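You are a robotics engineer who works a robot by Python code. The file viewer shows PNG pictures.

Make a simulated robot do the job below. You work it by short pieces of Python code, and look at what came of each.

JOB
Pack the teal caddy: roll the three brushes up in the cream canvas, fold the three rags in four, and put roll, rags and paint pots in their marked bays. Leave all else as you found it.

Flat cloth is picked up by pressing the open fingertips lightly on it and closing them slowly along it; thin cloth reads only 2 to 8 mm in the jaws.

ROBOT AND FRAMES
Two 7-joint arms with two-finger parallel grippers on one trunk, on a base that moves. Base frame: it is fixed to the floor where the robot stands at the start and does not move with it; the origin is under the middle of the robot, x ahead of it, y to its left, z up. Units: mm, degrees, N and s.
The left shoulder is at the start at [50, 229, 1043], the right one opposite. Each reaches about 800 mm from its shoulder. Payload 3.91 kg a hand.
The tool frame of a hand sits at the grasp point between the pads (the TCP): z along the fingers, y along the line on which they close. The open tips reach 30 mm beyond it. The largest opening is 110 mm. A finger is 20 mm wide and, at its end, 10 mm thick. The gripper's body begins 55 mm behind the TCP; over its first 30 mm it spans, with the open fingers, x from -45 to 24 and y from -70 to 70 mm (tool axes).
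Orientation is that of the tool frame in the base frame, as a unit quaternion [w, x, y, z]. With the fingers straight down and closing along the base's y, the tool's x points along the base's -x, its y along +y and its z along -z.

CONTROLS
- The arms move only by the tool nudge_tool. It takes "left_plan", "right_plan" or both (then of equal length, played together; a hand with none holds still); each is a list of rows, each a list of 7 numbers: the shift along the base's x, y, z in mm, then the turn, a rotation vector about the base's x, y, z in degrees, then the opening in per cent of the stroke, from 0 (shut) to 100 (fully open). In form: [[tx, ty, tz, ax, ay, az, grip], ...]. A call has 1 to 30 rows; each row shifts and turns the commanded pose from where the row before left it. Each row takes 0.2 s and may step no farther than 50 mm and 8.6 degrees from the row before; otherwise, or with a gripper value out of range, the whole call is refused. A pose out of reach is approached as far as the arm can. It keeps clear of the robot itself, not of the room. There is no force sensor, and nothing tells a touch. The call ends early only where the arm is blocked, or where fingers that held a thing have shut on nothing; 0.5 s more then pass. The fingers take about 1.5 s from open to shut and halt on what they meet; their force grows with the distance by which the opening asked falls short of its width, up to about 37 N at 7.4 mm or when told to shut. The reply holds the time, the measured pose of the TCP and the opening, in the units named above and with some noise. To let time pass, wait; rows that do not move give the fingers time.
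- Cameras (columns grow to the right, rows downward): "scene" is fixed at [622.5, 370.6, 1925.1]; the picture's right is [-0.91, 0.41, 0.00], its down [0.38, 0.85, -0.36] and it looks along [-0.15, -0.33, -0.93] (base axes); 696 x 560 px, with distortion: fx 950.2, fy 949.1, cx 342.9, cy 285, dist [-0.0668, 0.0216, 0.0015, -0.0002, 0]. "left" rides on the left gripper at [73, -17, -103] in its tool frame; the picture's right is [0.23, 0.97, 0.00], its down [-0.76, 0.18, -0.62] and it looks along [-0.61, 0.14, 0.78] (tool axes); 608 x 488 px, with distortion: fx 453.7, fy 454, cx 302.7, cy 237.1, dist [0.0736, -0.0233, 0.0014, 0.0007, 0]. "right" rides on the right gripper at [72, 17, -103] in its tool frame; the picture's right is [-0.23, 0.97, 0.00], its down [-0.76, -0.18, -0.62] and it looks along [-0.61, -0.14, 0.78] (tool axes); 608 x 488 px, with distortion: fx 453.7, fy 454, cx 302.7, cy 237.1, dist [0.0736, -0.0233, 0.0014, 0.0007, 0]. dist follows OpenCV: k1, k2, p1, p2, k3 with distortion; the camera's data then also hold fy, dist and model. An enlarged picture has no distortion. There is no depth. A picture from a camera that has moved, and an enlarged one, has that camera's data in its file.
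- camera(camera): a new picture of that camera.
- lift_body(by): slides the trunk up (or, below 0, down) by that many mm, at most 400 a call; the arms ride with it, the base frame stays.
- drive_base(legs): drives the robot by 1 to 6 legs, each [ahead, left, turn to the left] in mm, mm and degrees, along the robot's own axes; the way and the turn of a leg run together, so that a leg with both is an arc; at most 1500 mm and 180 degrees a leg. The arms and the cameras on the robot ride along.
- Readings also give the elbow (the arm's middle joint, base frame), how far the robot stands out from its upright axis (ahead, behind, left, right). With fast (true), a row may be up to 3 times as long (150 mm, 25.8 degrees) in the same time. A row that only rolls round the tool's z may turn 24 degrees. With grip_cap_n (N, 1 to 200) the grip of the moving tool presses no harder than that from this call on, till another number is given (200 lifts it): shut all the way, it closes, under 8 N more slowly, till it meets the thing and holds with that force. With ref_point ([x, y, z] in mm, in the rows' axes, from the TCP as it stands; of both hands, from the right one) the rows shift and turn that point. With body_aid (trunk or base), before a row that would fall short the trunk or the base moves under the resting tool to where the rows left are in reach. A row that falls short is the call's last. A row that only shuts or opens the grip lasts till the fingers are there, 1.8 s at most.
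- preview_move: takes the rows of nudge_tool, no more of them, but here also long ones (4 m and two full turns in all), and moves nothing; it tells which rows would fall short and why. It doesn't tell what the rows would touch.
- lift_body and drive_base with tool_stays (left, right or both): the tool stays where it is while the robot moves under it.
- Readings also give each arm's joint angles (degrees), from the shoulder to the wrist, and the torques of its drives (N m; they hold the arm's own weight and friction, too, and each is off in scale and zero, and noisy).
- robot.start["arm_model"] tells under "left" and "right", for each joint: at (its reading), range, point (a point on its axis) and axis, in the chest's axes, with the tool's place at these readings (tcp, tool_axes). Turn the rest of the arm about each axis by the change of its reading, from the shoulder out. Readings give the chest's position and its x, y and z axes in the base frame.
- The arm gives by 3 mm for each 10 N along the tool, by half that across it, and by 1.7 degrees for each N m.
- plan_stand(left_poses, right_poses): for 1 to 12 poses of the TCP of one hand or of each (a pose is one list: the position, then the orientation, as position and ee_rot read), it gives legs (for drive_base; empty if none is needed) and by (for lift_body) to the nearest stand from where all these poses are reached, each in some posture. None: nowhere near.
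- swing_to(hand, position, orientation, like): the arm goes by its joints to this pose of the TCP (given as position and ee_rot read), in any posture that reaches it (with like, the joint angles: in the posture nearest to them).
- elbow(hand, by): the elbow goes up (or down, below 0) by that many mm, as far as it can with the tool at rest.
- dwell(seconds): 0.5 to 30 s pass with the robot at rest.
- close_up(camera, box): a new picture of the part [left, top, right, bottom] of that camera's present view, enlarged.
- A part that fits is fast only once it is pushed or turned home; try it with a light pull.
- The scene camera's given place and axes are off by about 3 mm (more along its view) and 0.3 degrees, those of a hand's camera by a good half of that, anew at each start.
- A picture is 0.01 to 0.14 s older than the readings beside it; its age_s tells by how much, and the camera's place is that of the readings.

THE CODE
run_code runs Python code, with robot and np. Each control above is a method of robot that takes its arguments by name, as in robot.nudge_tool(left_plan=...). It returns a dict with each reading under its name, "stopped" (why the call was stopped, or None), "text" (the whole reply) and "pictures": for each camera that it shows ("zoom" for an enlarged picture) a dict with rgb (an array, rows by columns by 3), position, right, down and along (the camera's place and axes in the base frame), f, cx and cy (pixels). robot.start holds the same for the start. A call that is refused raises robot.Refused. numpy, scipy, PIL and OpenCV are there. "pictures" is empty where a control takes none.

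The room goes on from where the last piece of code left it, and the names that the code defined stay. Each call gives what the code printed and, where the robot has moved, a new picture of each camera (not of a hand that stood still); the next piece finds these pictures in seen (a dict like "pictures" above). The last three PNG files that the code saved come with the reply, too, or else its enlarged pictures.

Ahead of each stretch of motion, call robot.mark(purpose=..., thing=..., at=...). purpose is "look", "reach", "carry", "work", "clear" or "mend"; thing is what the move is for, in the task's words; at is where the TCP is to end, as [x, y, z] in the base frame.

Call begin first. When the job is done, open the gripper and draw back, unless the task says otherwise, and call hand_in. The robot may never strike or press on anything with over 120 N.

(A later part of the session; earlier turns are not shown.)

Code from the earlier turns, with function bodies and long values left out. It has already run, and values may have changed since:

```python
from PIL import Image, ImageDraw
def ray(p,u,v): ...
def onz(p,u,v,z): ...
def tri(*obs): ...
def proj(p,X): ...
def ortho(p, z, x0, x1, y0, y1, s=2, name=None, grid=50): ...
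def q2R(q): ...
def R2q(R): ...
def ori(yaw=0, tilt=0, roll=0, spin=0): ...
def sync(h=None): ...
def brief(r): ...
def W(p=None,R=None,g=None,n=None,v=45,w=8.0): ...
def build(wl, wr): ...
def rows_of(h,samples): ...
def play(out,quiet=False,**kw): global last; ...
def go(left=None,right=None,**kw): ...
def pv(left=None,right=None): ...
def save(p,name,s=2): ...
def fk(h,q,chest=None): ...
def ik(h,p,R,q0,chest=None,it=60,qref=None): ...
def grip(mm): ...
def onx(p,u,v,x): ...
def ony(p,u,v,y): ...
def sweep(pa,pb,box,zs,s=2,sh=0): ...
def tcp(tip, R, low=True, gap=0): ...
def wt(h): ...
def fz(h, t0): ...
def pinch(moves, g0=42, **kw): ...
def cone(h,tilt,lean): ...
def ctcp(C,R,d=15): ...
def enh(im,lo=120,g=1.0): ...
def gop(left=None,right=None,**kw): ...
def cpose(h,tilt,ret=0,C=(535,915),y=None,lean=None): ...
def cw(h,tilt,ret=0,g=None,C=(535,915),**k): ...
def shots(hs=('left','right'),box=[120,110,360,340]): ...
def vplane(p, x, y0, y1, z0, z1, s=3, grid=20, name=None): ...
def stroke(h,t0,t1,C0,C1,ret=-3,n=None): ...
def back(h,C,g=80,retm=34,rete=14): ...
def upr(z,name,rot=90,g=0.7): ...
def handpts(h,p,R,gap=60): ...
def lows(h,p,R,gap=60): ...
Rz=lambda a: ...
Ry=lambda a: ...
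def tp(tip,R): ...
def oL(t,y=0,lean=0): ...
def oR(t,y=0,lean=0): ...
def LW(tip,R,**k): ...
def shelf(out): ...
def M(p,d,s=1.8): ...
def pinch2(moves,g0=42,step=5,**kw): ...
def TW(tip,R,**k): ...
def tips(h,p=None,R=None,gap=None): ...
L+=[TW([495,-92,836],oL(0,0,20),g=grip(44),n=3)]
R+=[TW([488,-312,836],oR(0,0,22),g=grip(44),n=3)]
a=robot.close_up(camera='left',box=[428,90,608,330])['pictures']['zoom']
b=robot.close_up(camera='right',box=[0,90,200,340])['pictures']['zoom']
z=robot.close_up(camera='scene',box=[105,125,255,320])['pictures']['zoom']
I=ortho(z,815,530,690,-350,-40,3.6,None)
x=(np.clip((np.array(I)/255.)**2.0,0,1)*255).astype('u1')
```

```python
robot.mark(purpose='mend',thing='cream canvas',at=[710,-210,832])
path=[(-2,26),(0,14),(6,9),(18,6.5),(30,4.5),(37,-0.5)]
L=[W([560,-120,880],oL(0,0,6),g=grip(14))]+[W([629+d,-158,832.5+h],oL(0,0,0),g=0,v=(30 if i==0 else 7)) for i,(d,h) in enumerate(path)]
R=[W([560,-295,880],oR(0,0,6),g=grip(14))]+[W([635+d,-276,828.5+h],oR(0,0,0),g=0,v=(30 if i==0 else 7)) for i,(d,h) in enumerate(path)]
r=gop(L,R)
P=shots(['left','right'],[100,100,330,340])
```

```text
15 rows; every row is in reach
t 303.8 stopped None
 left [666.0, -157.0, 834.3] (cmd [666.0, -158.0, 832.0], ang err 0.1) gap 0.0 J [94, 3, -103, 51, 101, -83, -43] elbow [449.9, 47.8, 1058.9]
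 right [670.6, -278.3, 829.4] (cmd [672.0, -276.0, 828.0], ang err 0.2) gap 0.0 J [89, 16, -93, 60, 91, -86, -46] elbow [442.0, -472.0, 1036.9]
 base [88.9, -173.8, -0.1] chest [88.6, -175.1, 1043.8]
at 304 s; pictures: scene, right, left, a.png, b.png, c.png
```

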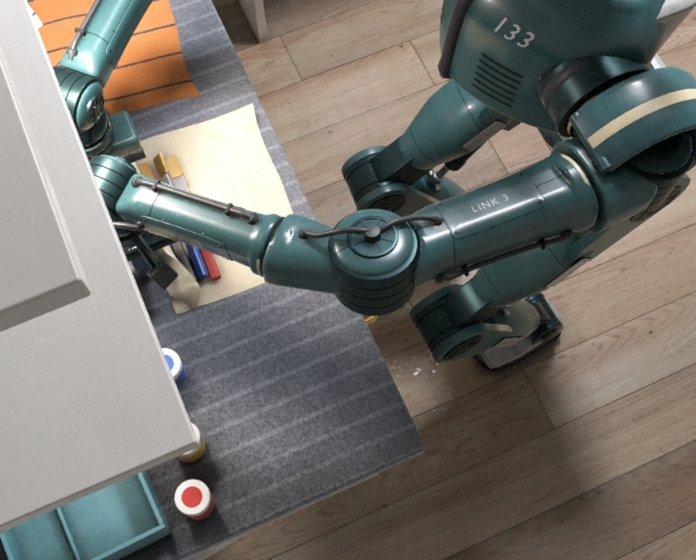

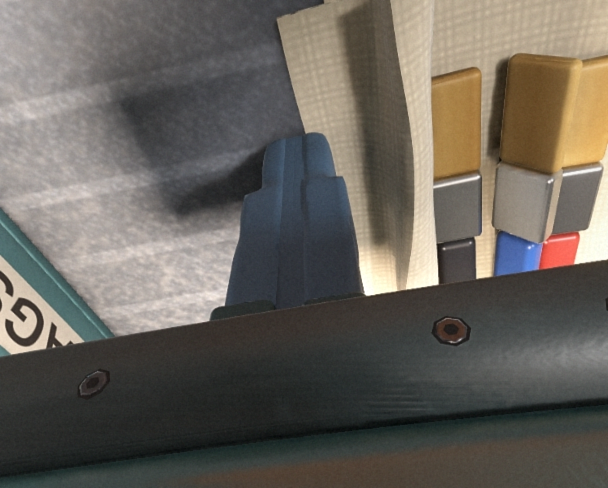

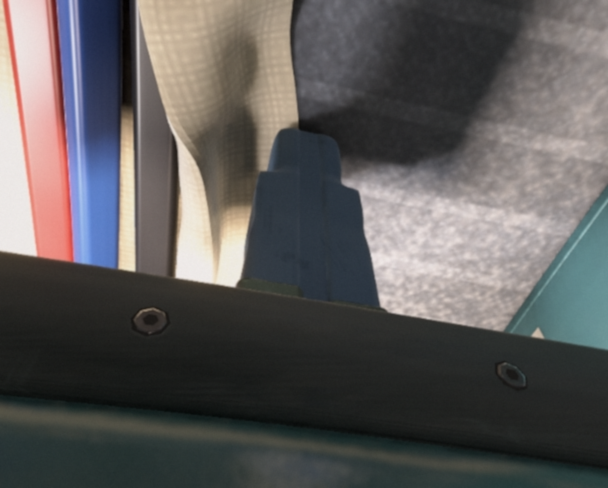

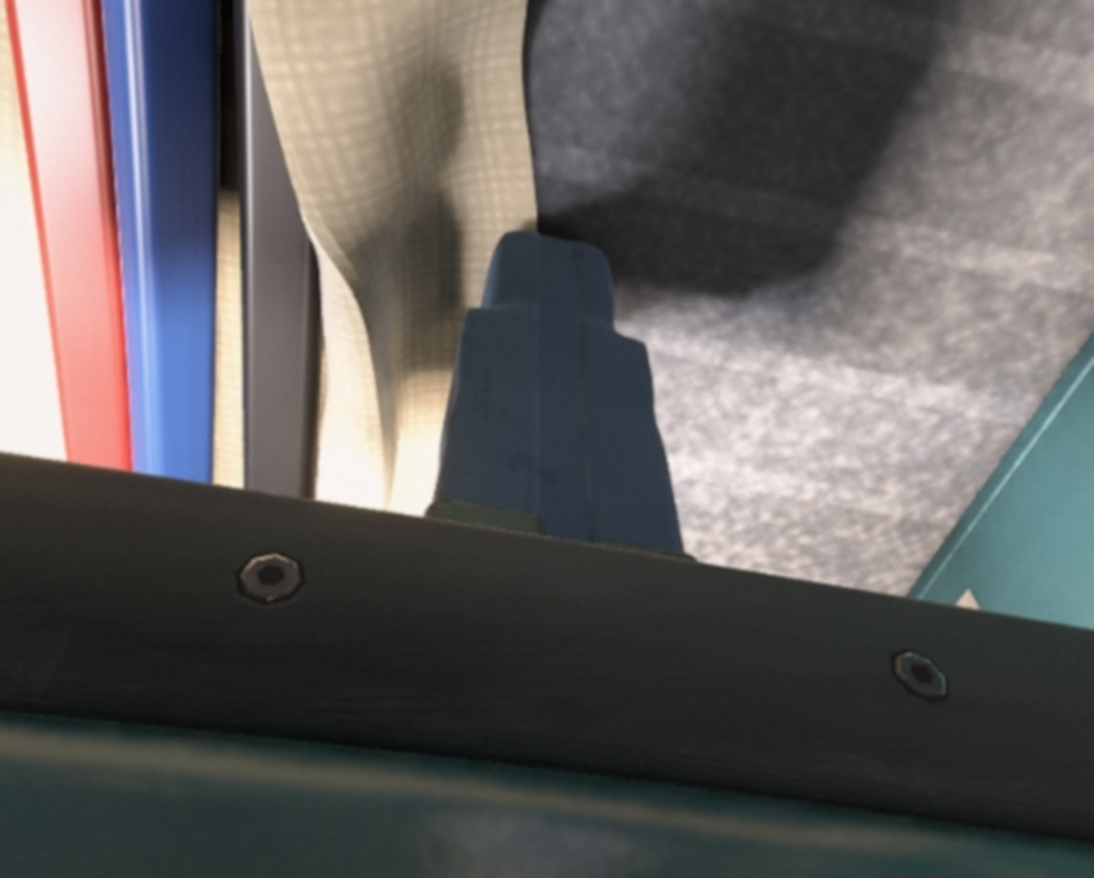

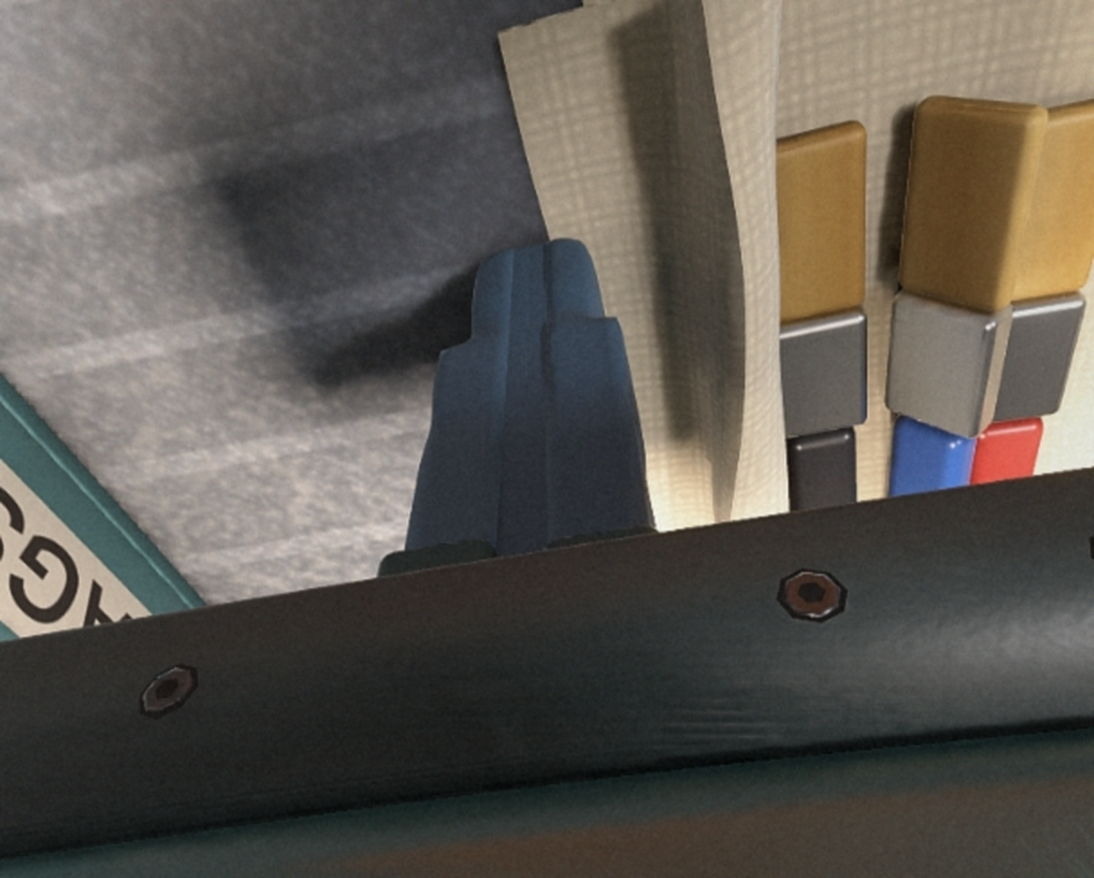

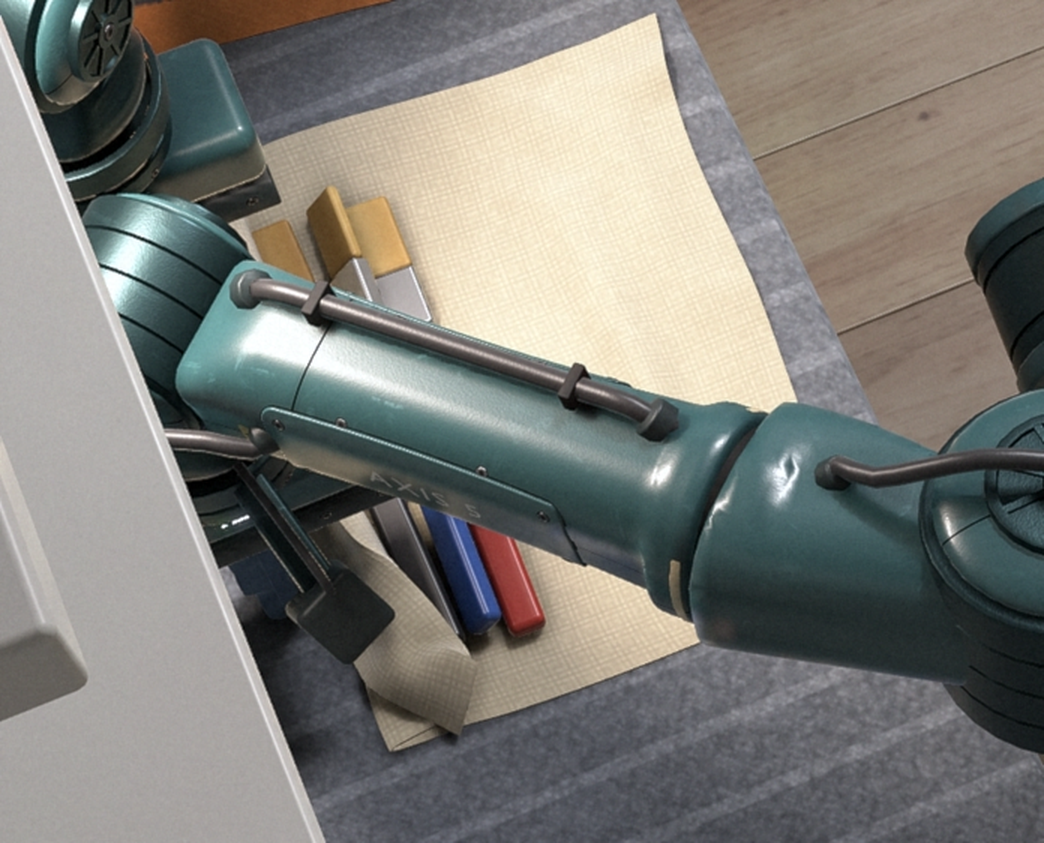

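```python
robot.mark(purpose='mend',thing='cream canvas',at=[715,-215,830])
r=gop([W([706,-156,832],oL(1.5,0,4),v=9)],[W([724,-278,828],oR(1.5,0,0),v=9)])
P=shots(['left','right'],[100,100,330,340])
```

```text
6 rows; every row is in reach
t 305.5 stopped None
 left [704.9, -155.3, 835.4] (cmd [706.0, -156.0, 832.0], ang err 0.2) gap 0.0 J [91, -3, -100, 34, 101, -82, -54] elbow [449.1, 19.1, 1046.1]
 right [722.4, -279.6, 830.4] (cmd [724.0, -278.0, 828.0], ang err 0.4) gap 0.0 J [88, 5, -92, 36, 90, -86, -60] elbow [449.9, -413.0, 1032.9]
 base [88.9, -173.8, -0.1] chest [88.3, -175.1, 1043.6]
at 306 s; pictures: scene, right, left, a.png, b.png, c.png
```

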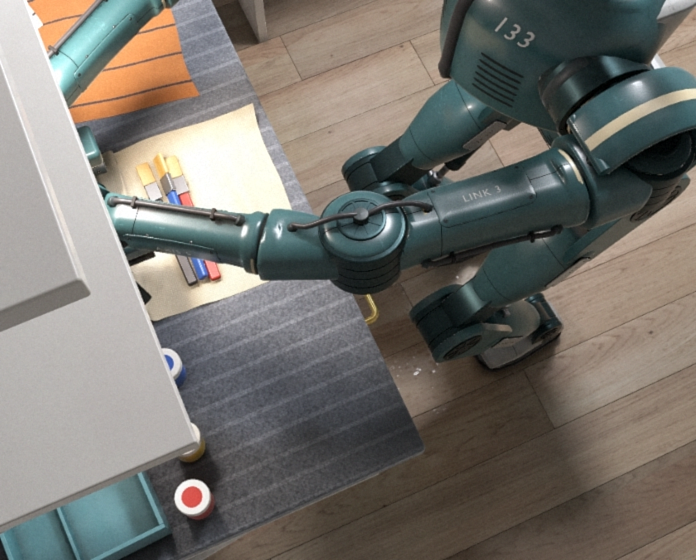

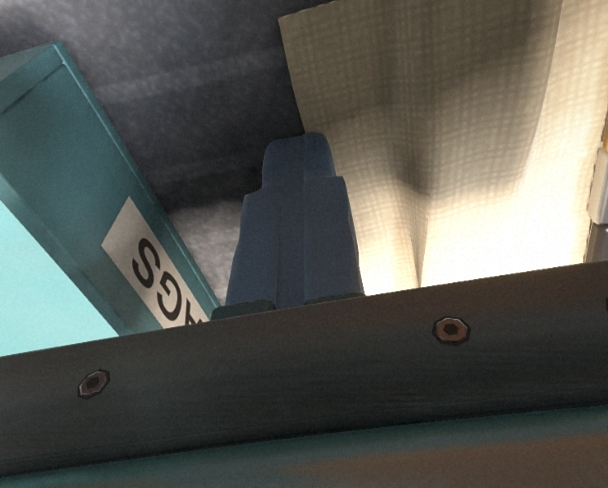

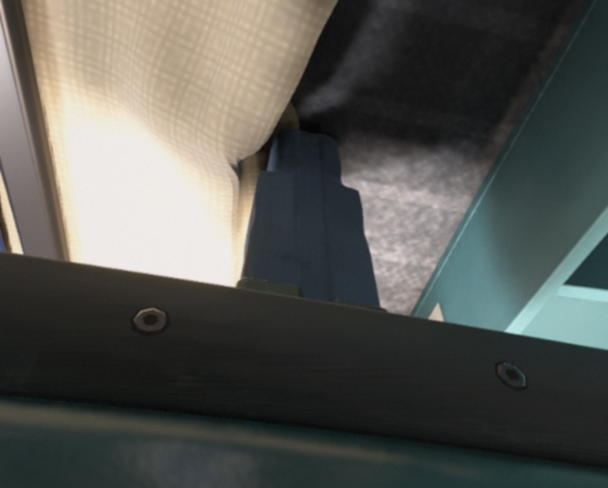

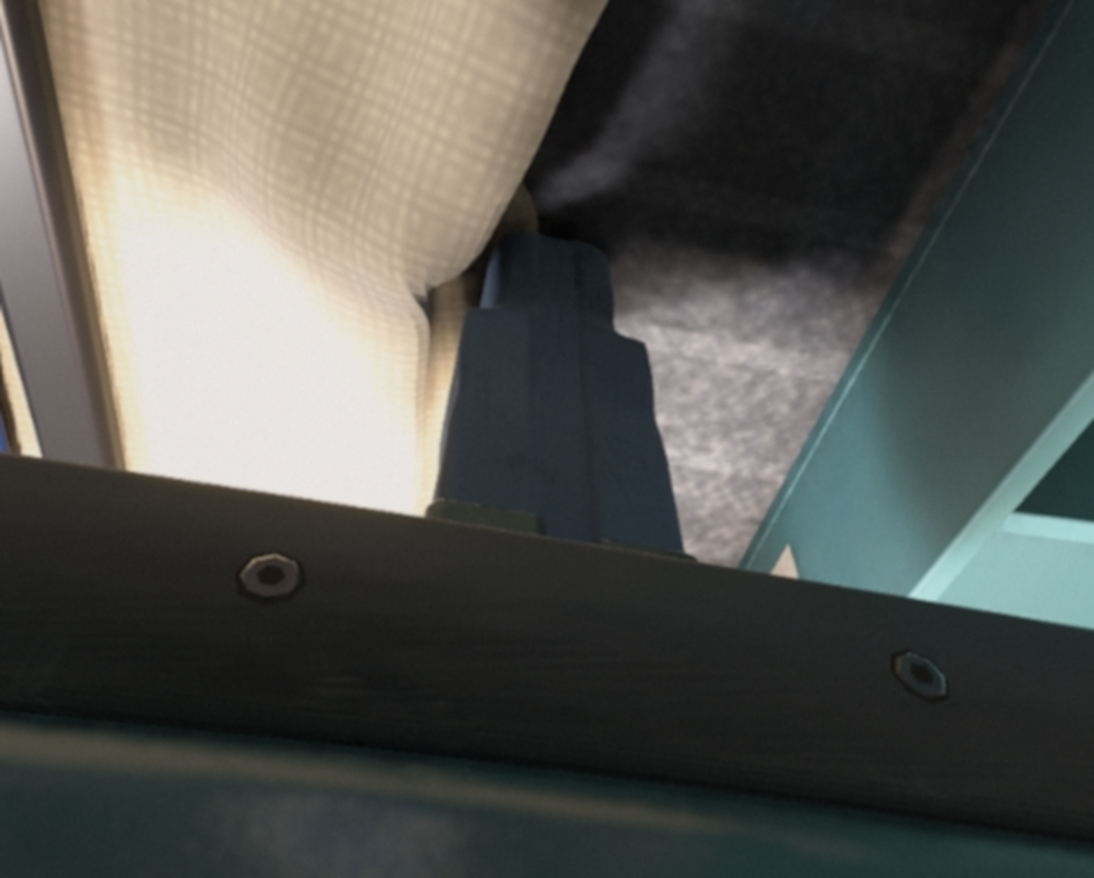

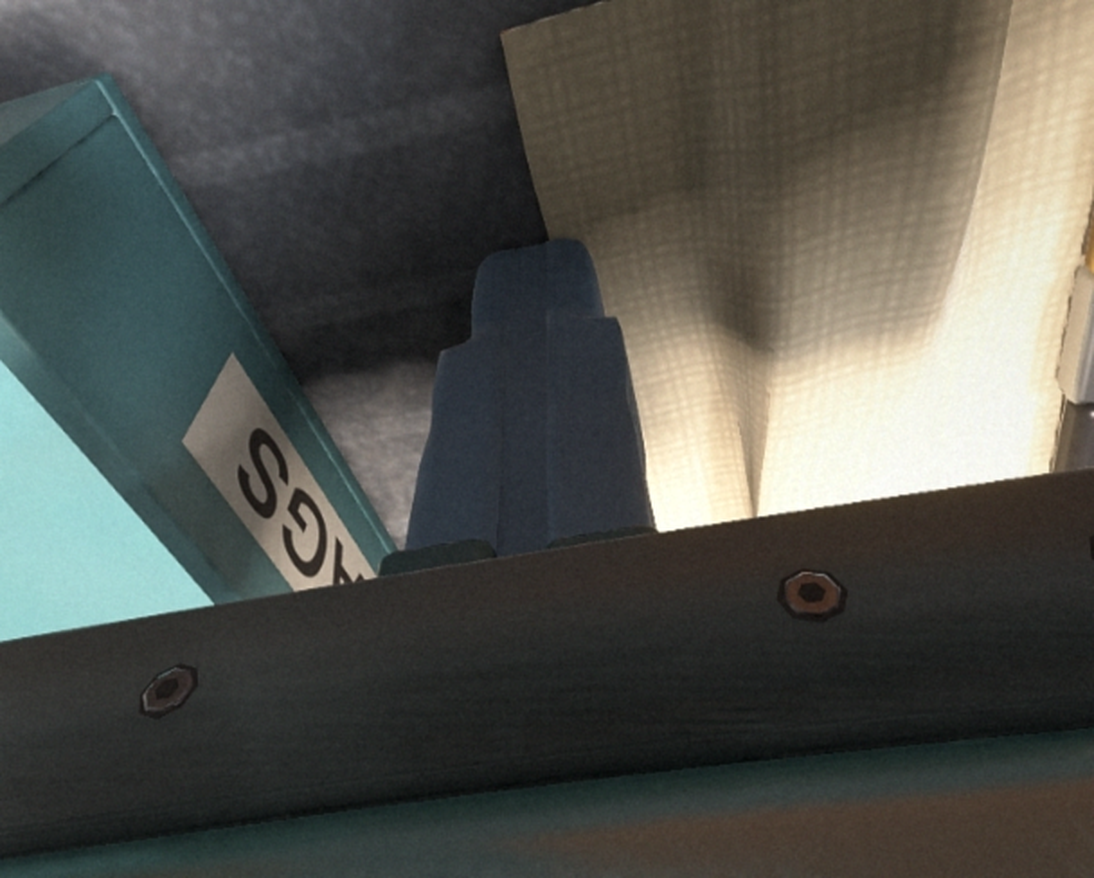

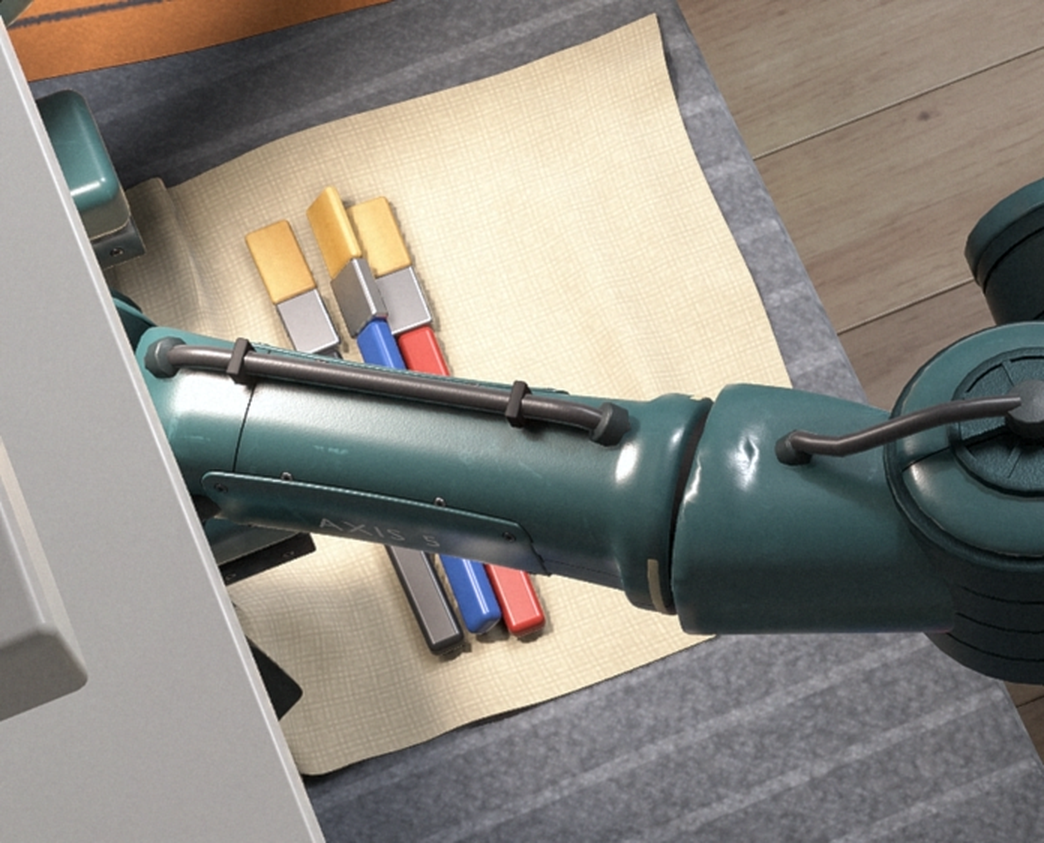

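```python
robot.mark(purpose='mend',thing='cream canvas',at=[722,-155,832])
r=gop([W([722,-154,832.3],oL(5,0,6),v=8),W([720,-152,868],oL(6,0,4),g=grip(14),n=2)],[W([729,-278,828.5],oR(2,0,0),v=8),W([722,-276,866],g=grip(14),n=2)],quiet=True)
robot.mark(purpose='mend',thing='brushes',at=[604,-200,860])
r=gop([W([602,-138,868],oL(0,0,0),g=grip(70),v=28)],[W([608,-254,866],oR(0,0,0),g=grip(74),v=28)])
P=shots(['left','right'],[100,100,330,340])
```

```text
5 rows; every row is in reach
5 rows; every row is in reach
t 308.7 stopped None
 left [603.5, -136.1, 868.0] (cmd [602.0, -138.0, 868.0], ang err 0.3) gap 69.7 J [101, 15, -104, 78, 103, -81, -29] elbow [440.0, 114.0, 1098.0]
 right [607.6, -256.1, 865.7] (cmd [608.0, -254.0, 866.0], ang err 0.4) gap 73.4 J [94, 22, -93, 81, 93, -89, -31] elbow [434.1, -501.0, 1060.0]
 base [88.9, -173.8, -0.1] chest [89.7, -175.4, 1042.7]
at 309 s; pictures: scene, right, left, a.png, b.png, c.png
```

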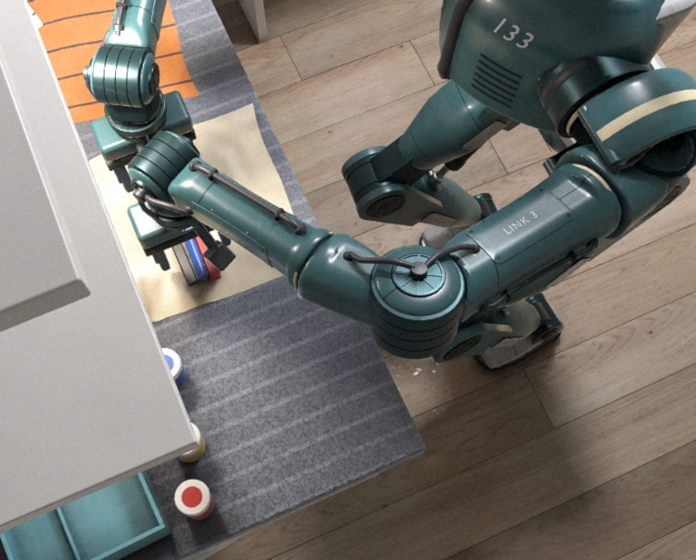

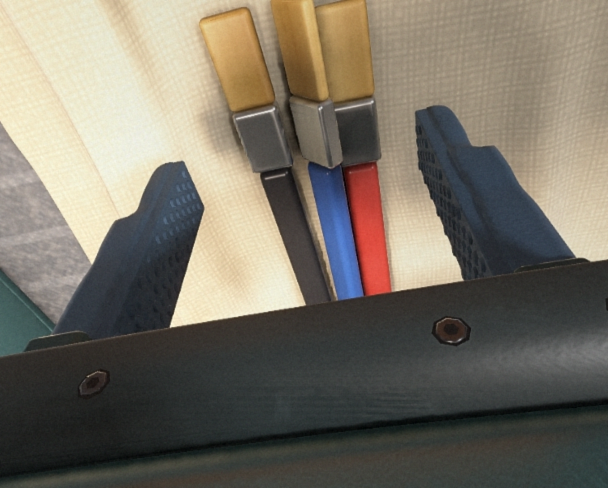

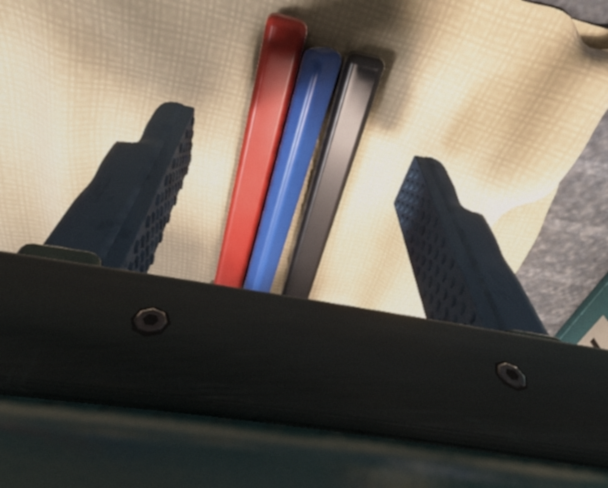

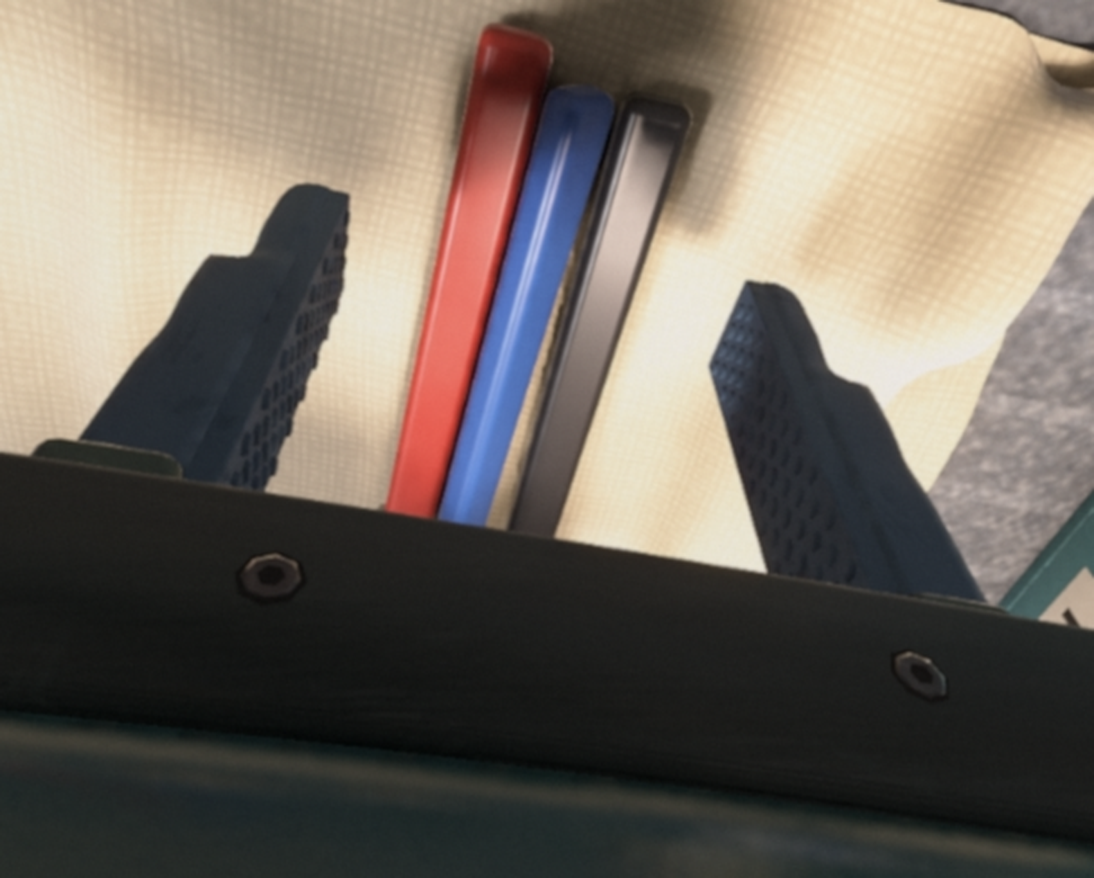

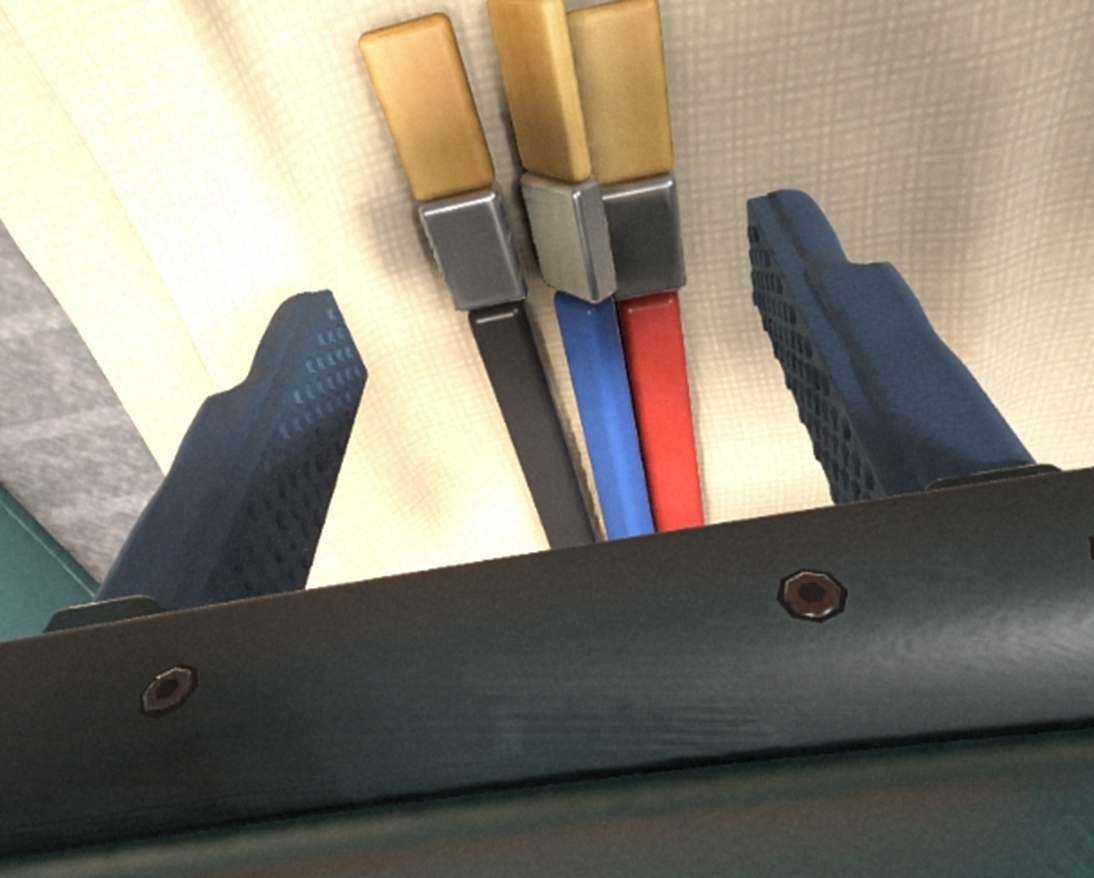

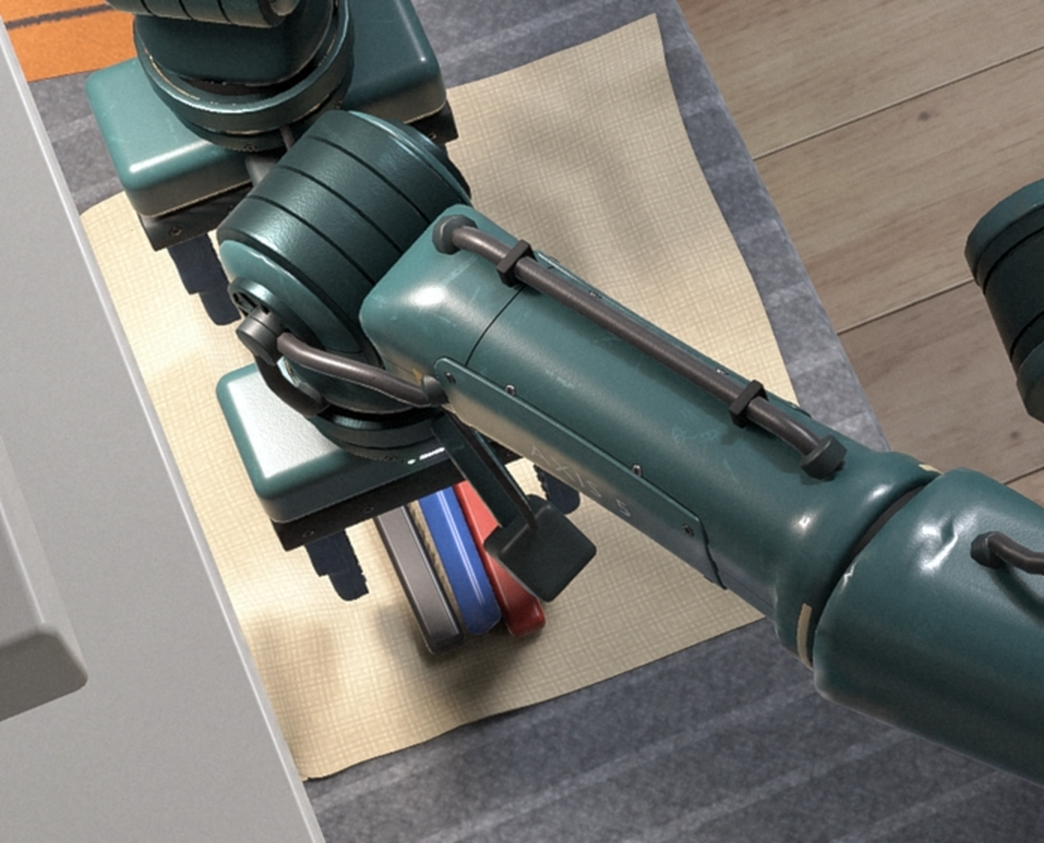

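```python
l,rr=P['left'],P['right']
M(l,dict(red_near=(450,200,813),red_near2=(390,505,813),blk_far=(645,250,813),blk_far2=(556,535,813),red_end=(515,35,813),blue_end=(580,95,814),blk_end=(657,108,813)))
M(rr,dict(red_near=(682,235,811),blk_far=(437,255,811),red_head=(615,3,809),blk_head=(405,24,809)))
```

```text
red_near [ 583.6 -134.1  813. ]
red_near2 [ 581.4 -222.1  813. ]
blk_far [ 625.3 -135.7  813. ]
blk_far2 [ 627.4 -223.5  813. ]
red_end [ 590.1 -101.5  813. ]
blue_end [ 603.9 -108.3  814. ]
blk_end [ 618.7 -107.7  813. ]
red_near [ 579.9 -248.3  811. ]
blk_far [ 631.1 -255.3  811. ]
red_head [ 586.1 -293.5  809. ]
blk_head [ 623.3 -298.5  809. ]
at 309 s; pictures: none, as the robot has not moved
```

```python
robot.mark(purpose='mend',thing='brushes',at=[557,-196,835])
r=go([W([603.5,-138,835.8],g=grip(62),n=3),W([603,-138,835.8],g=grip(44),n=4),W([555,-138,835.8],v=7),W(g=grip(58),n=3),W([555,-132,868],n=2)],
     [W([606,-250,832.3],g=grip(68),n=3),W([605,-250,832.3],g=grip(48),n=4),W([559,-250,832.3],v=7),W(g=grip(62),n=3),W([558,-258,866],n=2)],grip_cap_n=5,quiet=True)
robot.mark(purpose='reach',thing='cream canvas',at=[465,-205,850])
Ra=ori(0,36)
r=gop([W(tcp([484,-100,836],Ra),Ra,g=grip(36),w=8.5),W(tcp([480,-104,822],Ra),n=2)],[W(tcp([476,-300,836],Ra),Ra,g=grip(36),w=8.5),W(tcp([472,-300,818],Ra),n=2)],grip_cap_n=200)
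P=shots(['left','right'],[100,80,400,380])
ortho(P['z'],808,430,700,-380,-30,3,'c.png')
```

```text
14 rows; every row is in reach
t 317.4 stopped None
 left [463.0, -102.0, 851.2] (cmd [462.4, -104.0, 852.1], ang err 0.1) gap 35.7 J [104, 26, -111, 136, 54, -85, 116] elbow [419.9, 173.1, 1104.0]
 right [453.7, -302.0, 847.8] (cmd [454.4, -300.0, 848.1], ang err 0.3) gap 37.7 J [84, 42, -96, 143, 45, -95, 100] elbow [380.0, -598.9, 1018.1]
 base [88.9, -173.8, -0.1] chest [89.7, -175.2, 1043.2]
at 317 s; pictures: scene, right, left, a.png, b.png, c.png
```

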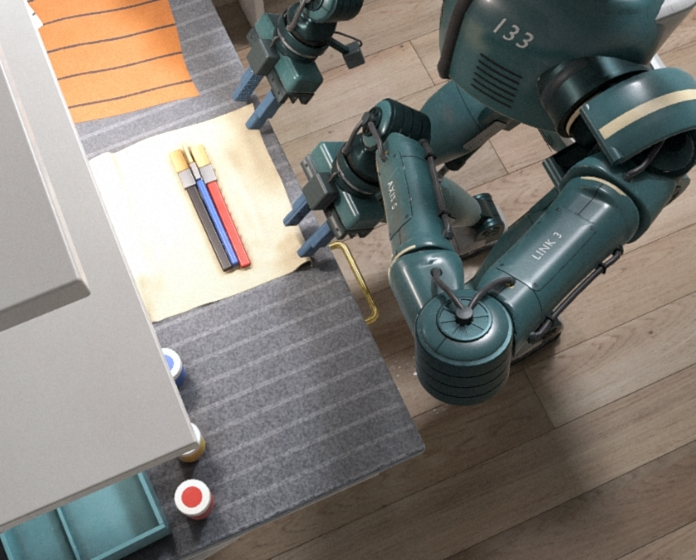

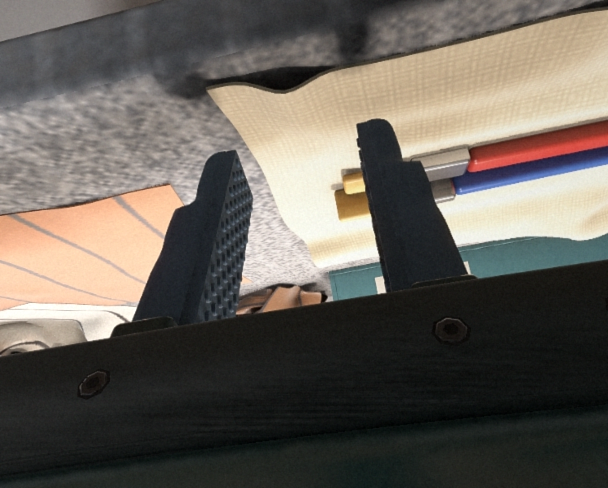

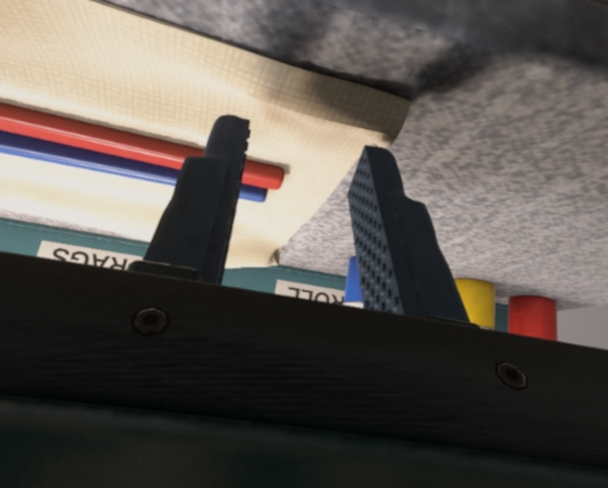

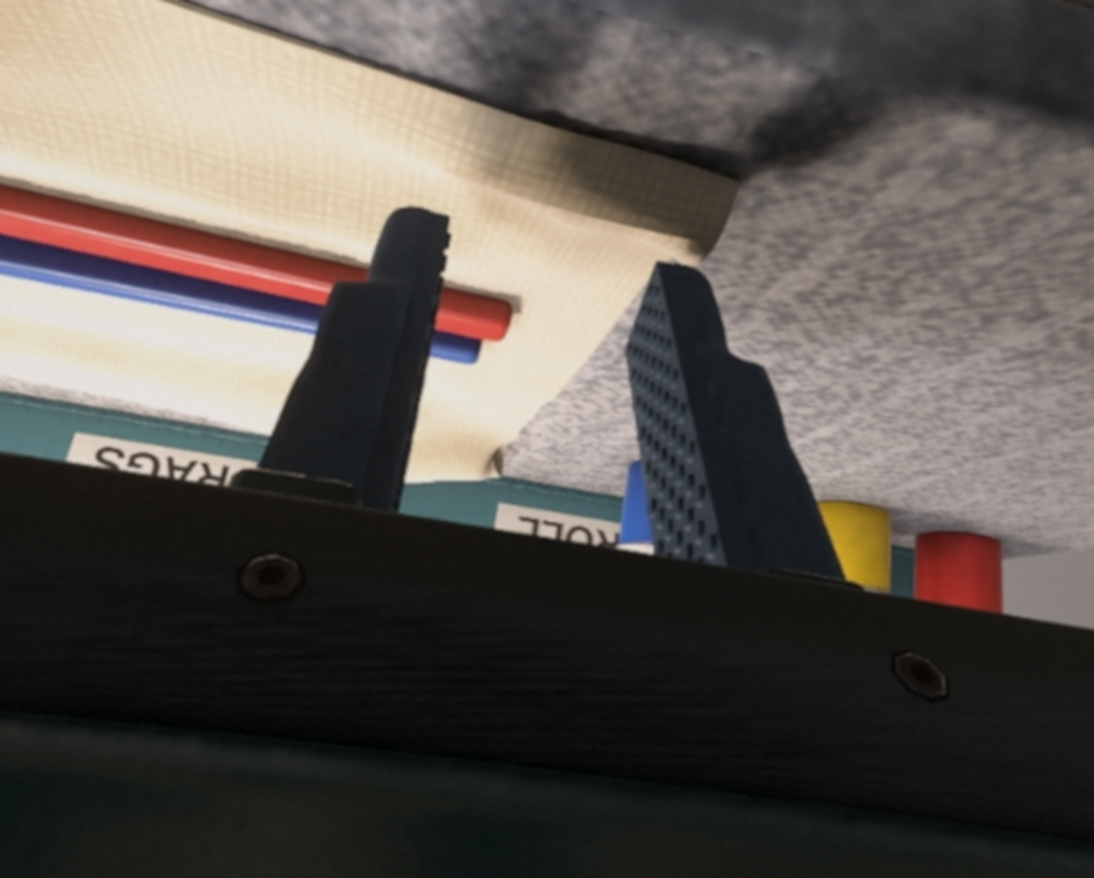

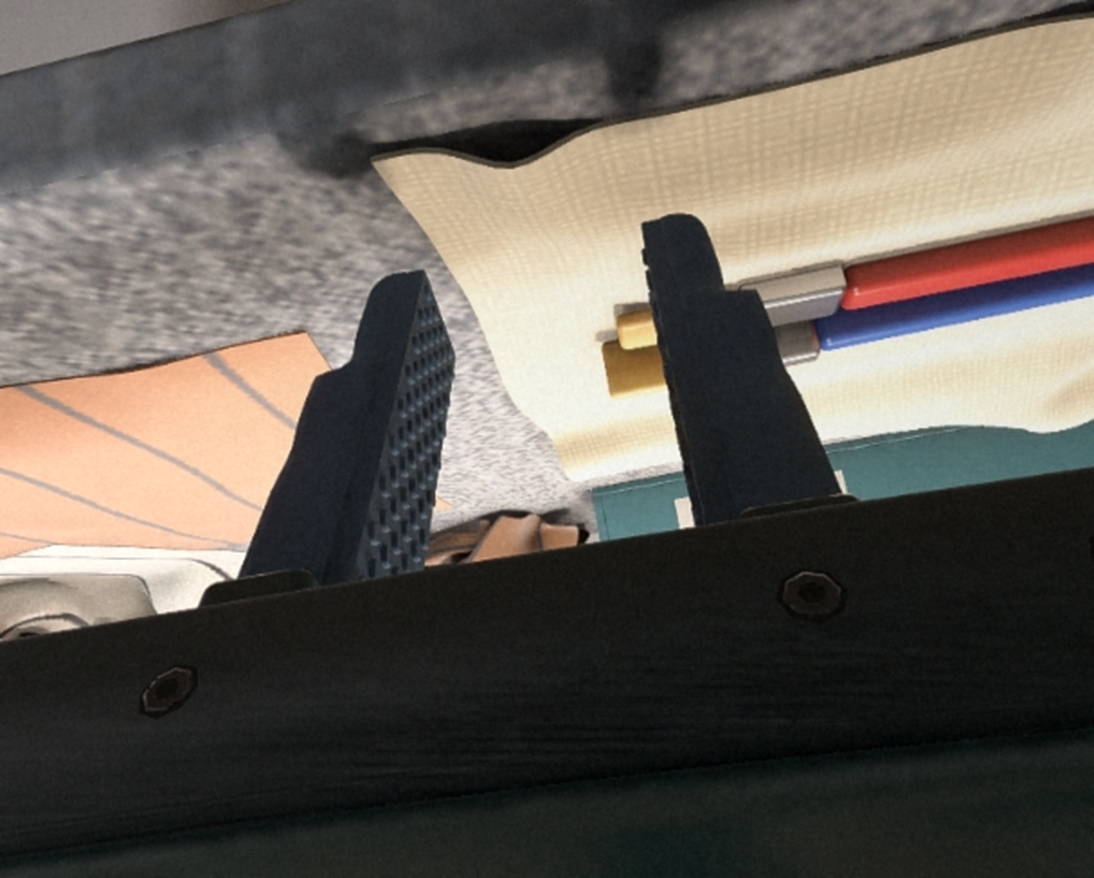

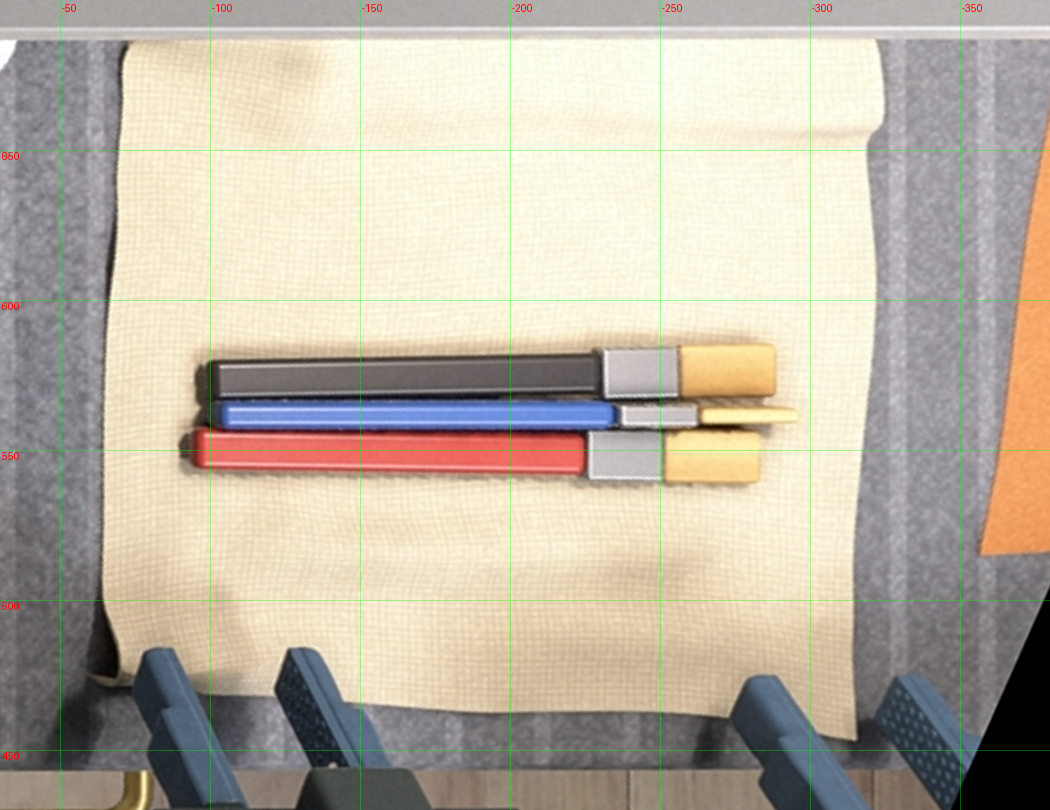

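```python
l,rr=P['left'],P['right']
M(l,dict(foot=(740,180,804),e1=(640,148,804),e2=(540,122,804),e3=(420,85,804),apex=(705,252,818),red=(510,305,806)))
M(rr,dict(corner=(372,159,800),e=(510,165,806),e2=(610,125,800),e3=(720,100,800),side=(440,255,800),red=(618,315,803)))
print(tips('left'));print(tips('right'))
```

```text
foot [468.  -71.6 804. ]
e1 [465.5 -91.3 804. ]
e2 [ 464.9 -109.4  804. ]
e3 [ 462.9 -130.1  804. ]
apex [470.9 -75.9 818. ]
red [ 537.5 -103.8  806. ]
corner [ 455.2 -326.7  800. ]
e [ 457.1 -302.6  806. ]
e2 [ 461.  -284.5  800. ]
e3 [ 461.4 -265.2  800. ]
side [ 493.1 -326.3  800. ]
red [ 538.8 -291.1  803. ]
[[ 488. -122.  834.]
 [ 472. -122.  822.]
 [ 488.  -86.  834.]
 [ 472.  -86.  822.]]
[[ 480. -318.  830.]
 [ 464. -318.  818.]
 [ 480. -282.  830.]
 [ 464. -282.  818.]]
at 317 s; pictures: none, as the robot has not moved
```

```python
robot.mark(purpose='reach',thing='cream canvas',at=list(tcp([481,-103,801],Ra)))
r=gop([W(tcp([468,-103,818],Ra),g=grip(34),n=2),W(tcp([476,-103,807],Ra),n=2),W(tcp([481,-103,800.6],Ra),n=2)],
      [W(tcp([474,-299,814],Ra),g=grip(33),n=2),W(tcp([476,-299,804],Ra),n=2),W(tcp([476,-299,797.8],Ra),n=2)])
r=pinch2({'left':[0,-5,0],'right':[0,5,0]},g0=34)
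P=shots(['left','right'],None)
```

```text
6 rows; every row is in reach
t 319.6 stopped None
 left [463.9, -102.1, 831.7] (cmd [463.4, -103.0, 830.7], ang err 0.4) gap 33.3 J [101, 26, -113, 135, 49, -84, 116] elbow [424.2, 171.0, 1088.9]
 right [457.8, -301.7, 829.9] (cmd [458.4, -299.0, 827.9], ang err 0.4) gap 32.0 J [83, 42, -99, 142, 41, -93, 101] elbow [380.1, -597.8, 1010.0]
 base [88.9, -173.9, -0.1] chest [89.2, -175.4, 1043.2]
t 321.6 stopped None
 left [464.7, -105.5, 831.5] (cmd [463.4, -108.0, 830.7], ang err 0.3) gap 0.0 J [101, 25, -113, 134, 50, -85, 117] elbow [426.0, 165.8, 1087.9]
 right [457.8, -296.2, 829.8] (cmd [458.4, -294.0, 827.9], ang err 0.3) gap 2.0 J [83, 41, -99, 141, 41, -93, 101] elbow [384.1, -593.1, 1009.0]
 base [88.9, -173.9, -0.1] chest [89.3, -175.2, 1043.2]
at 322 s; pictures: scene, right, left, a.png, b.png
```

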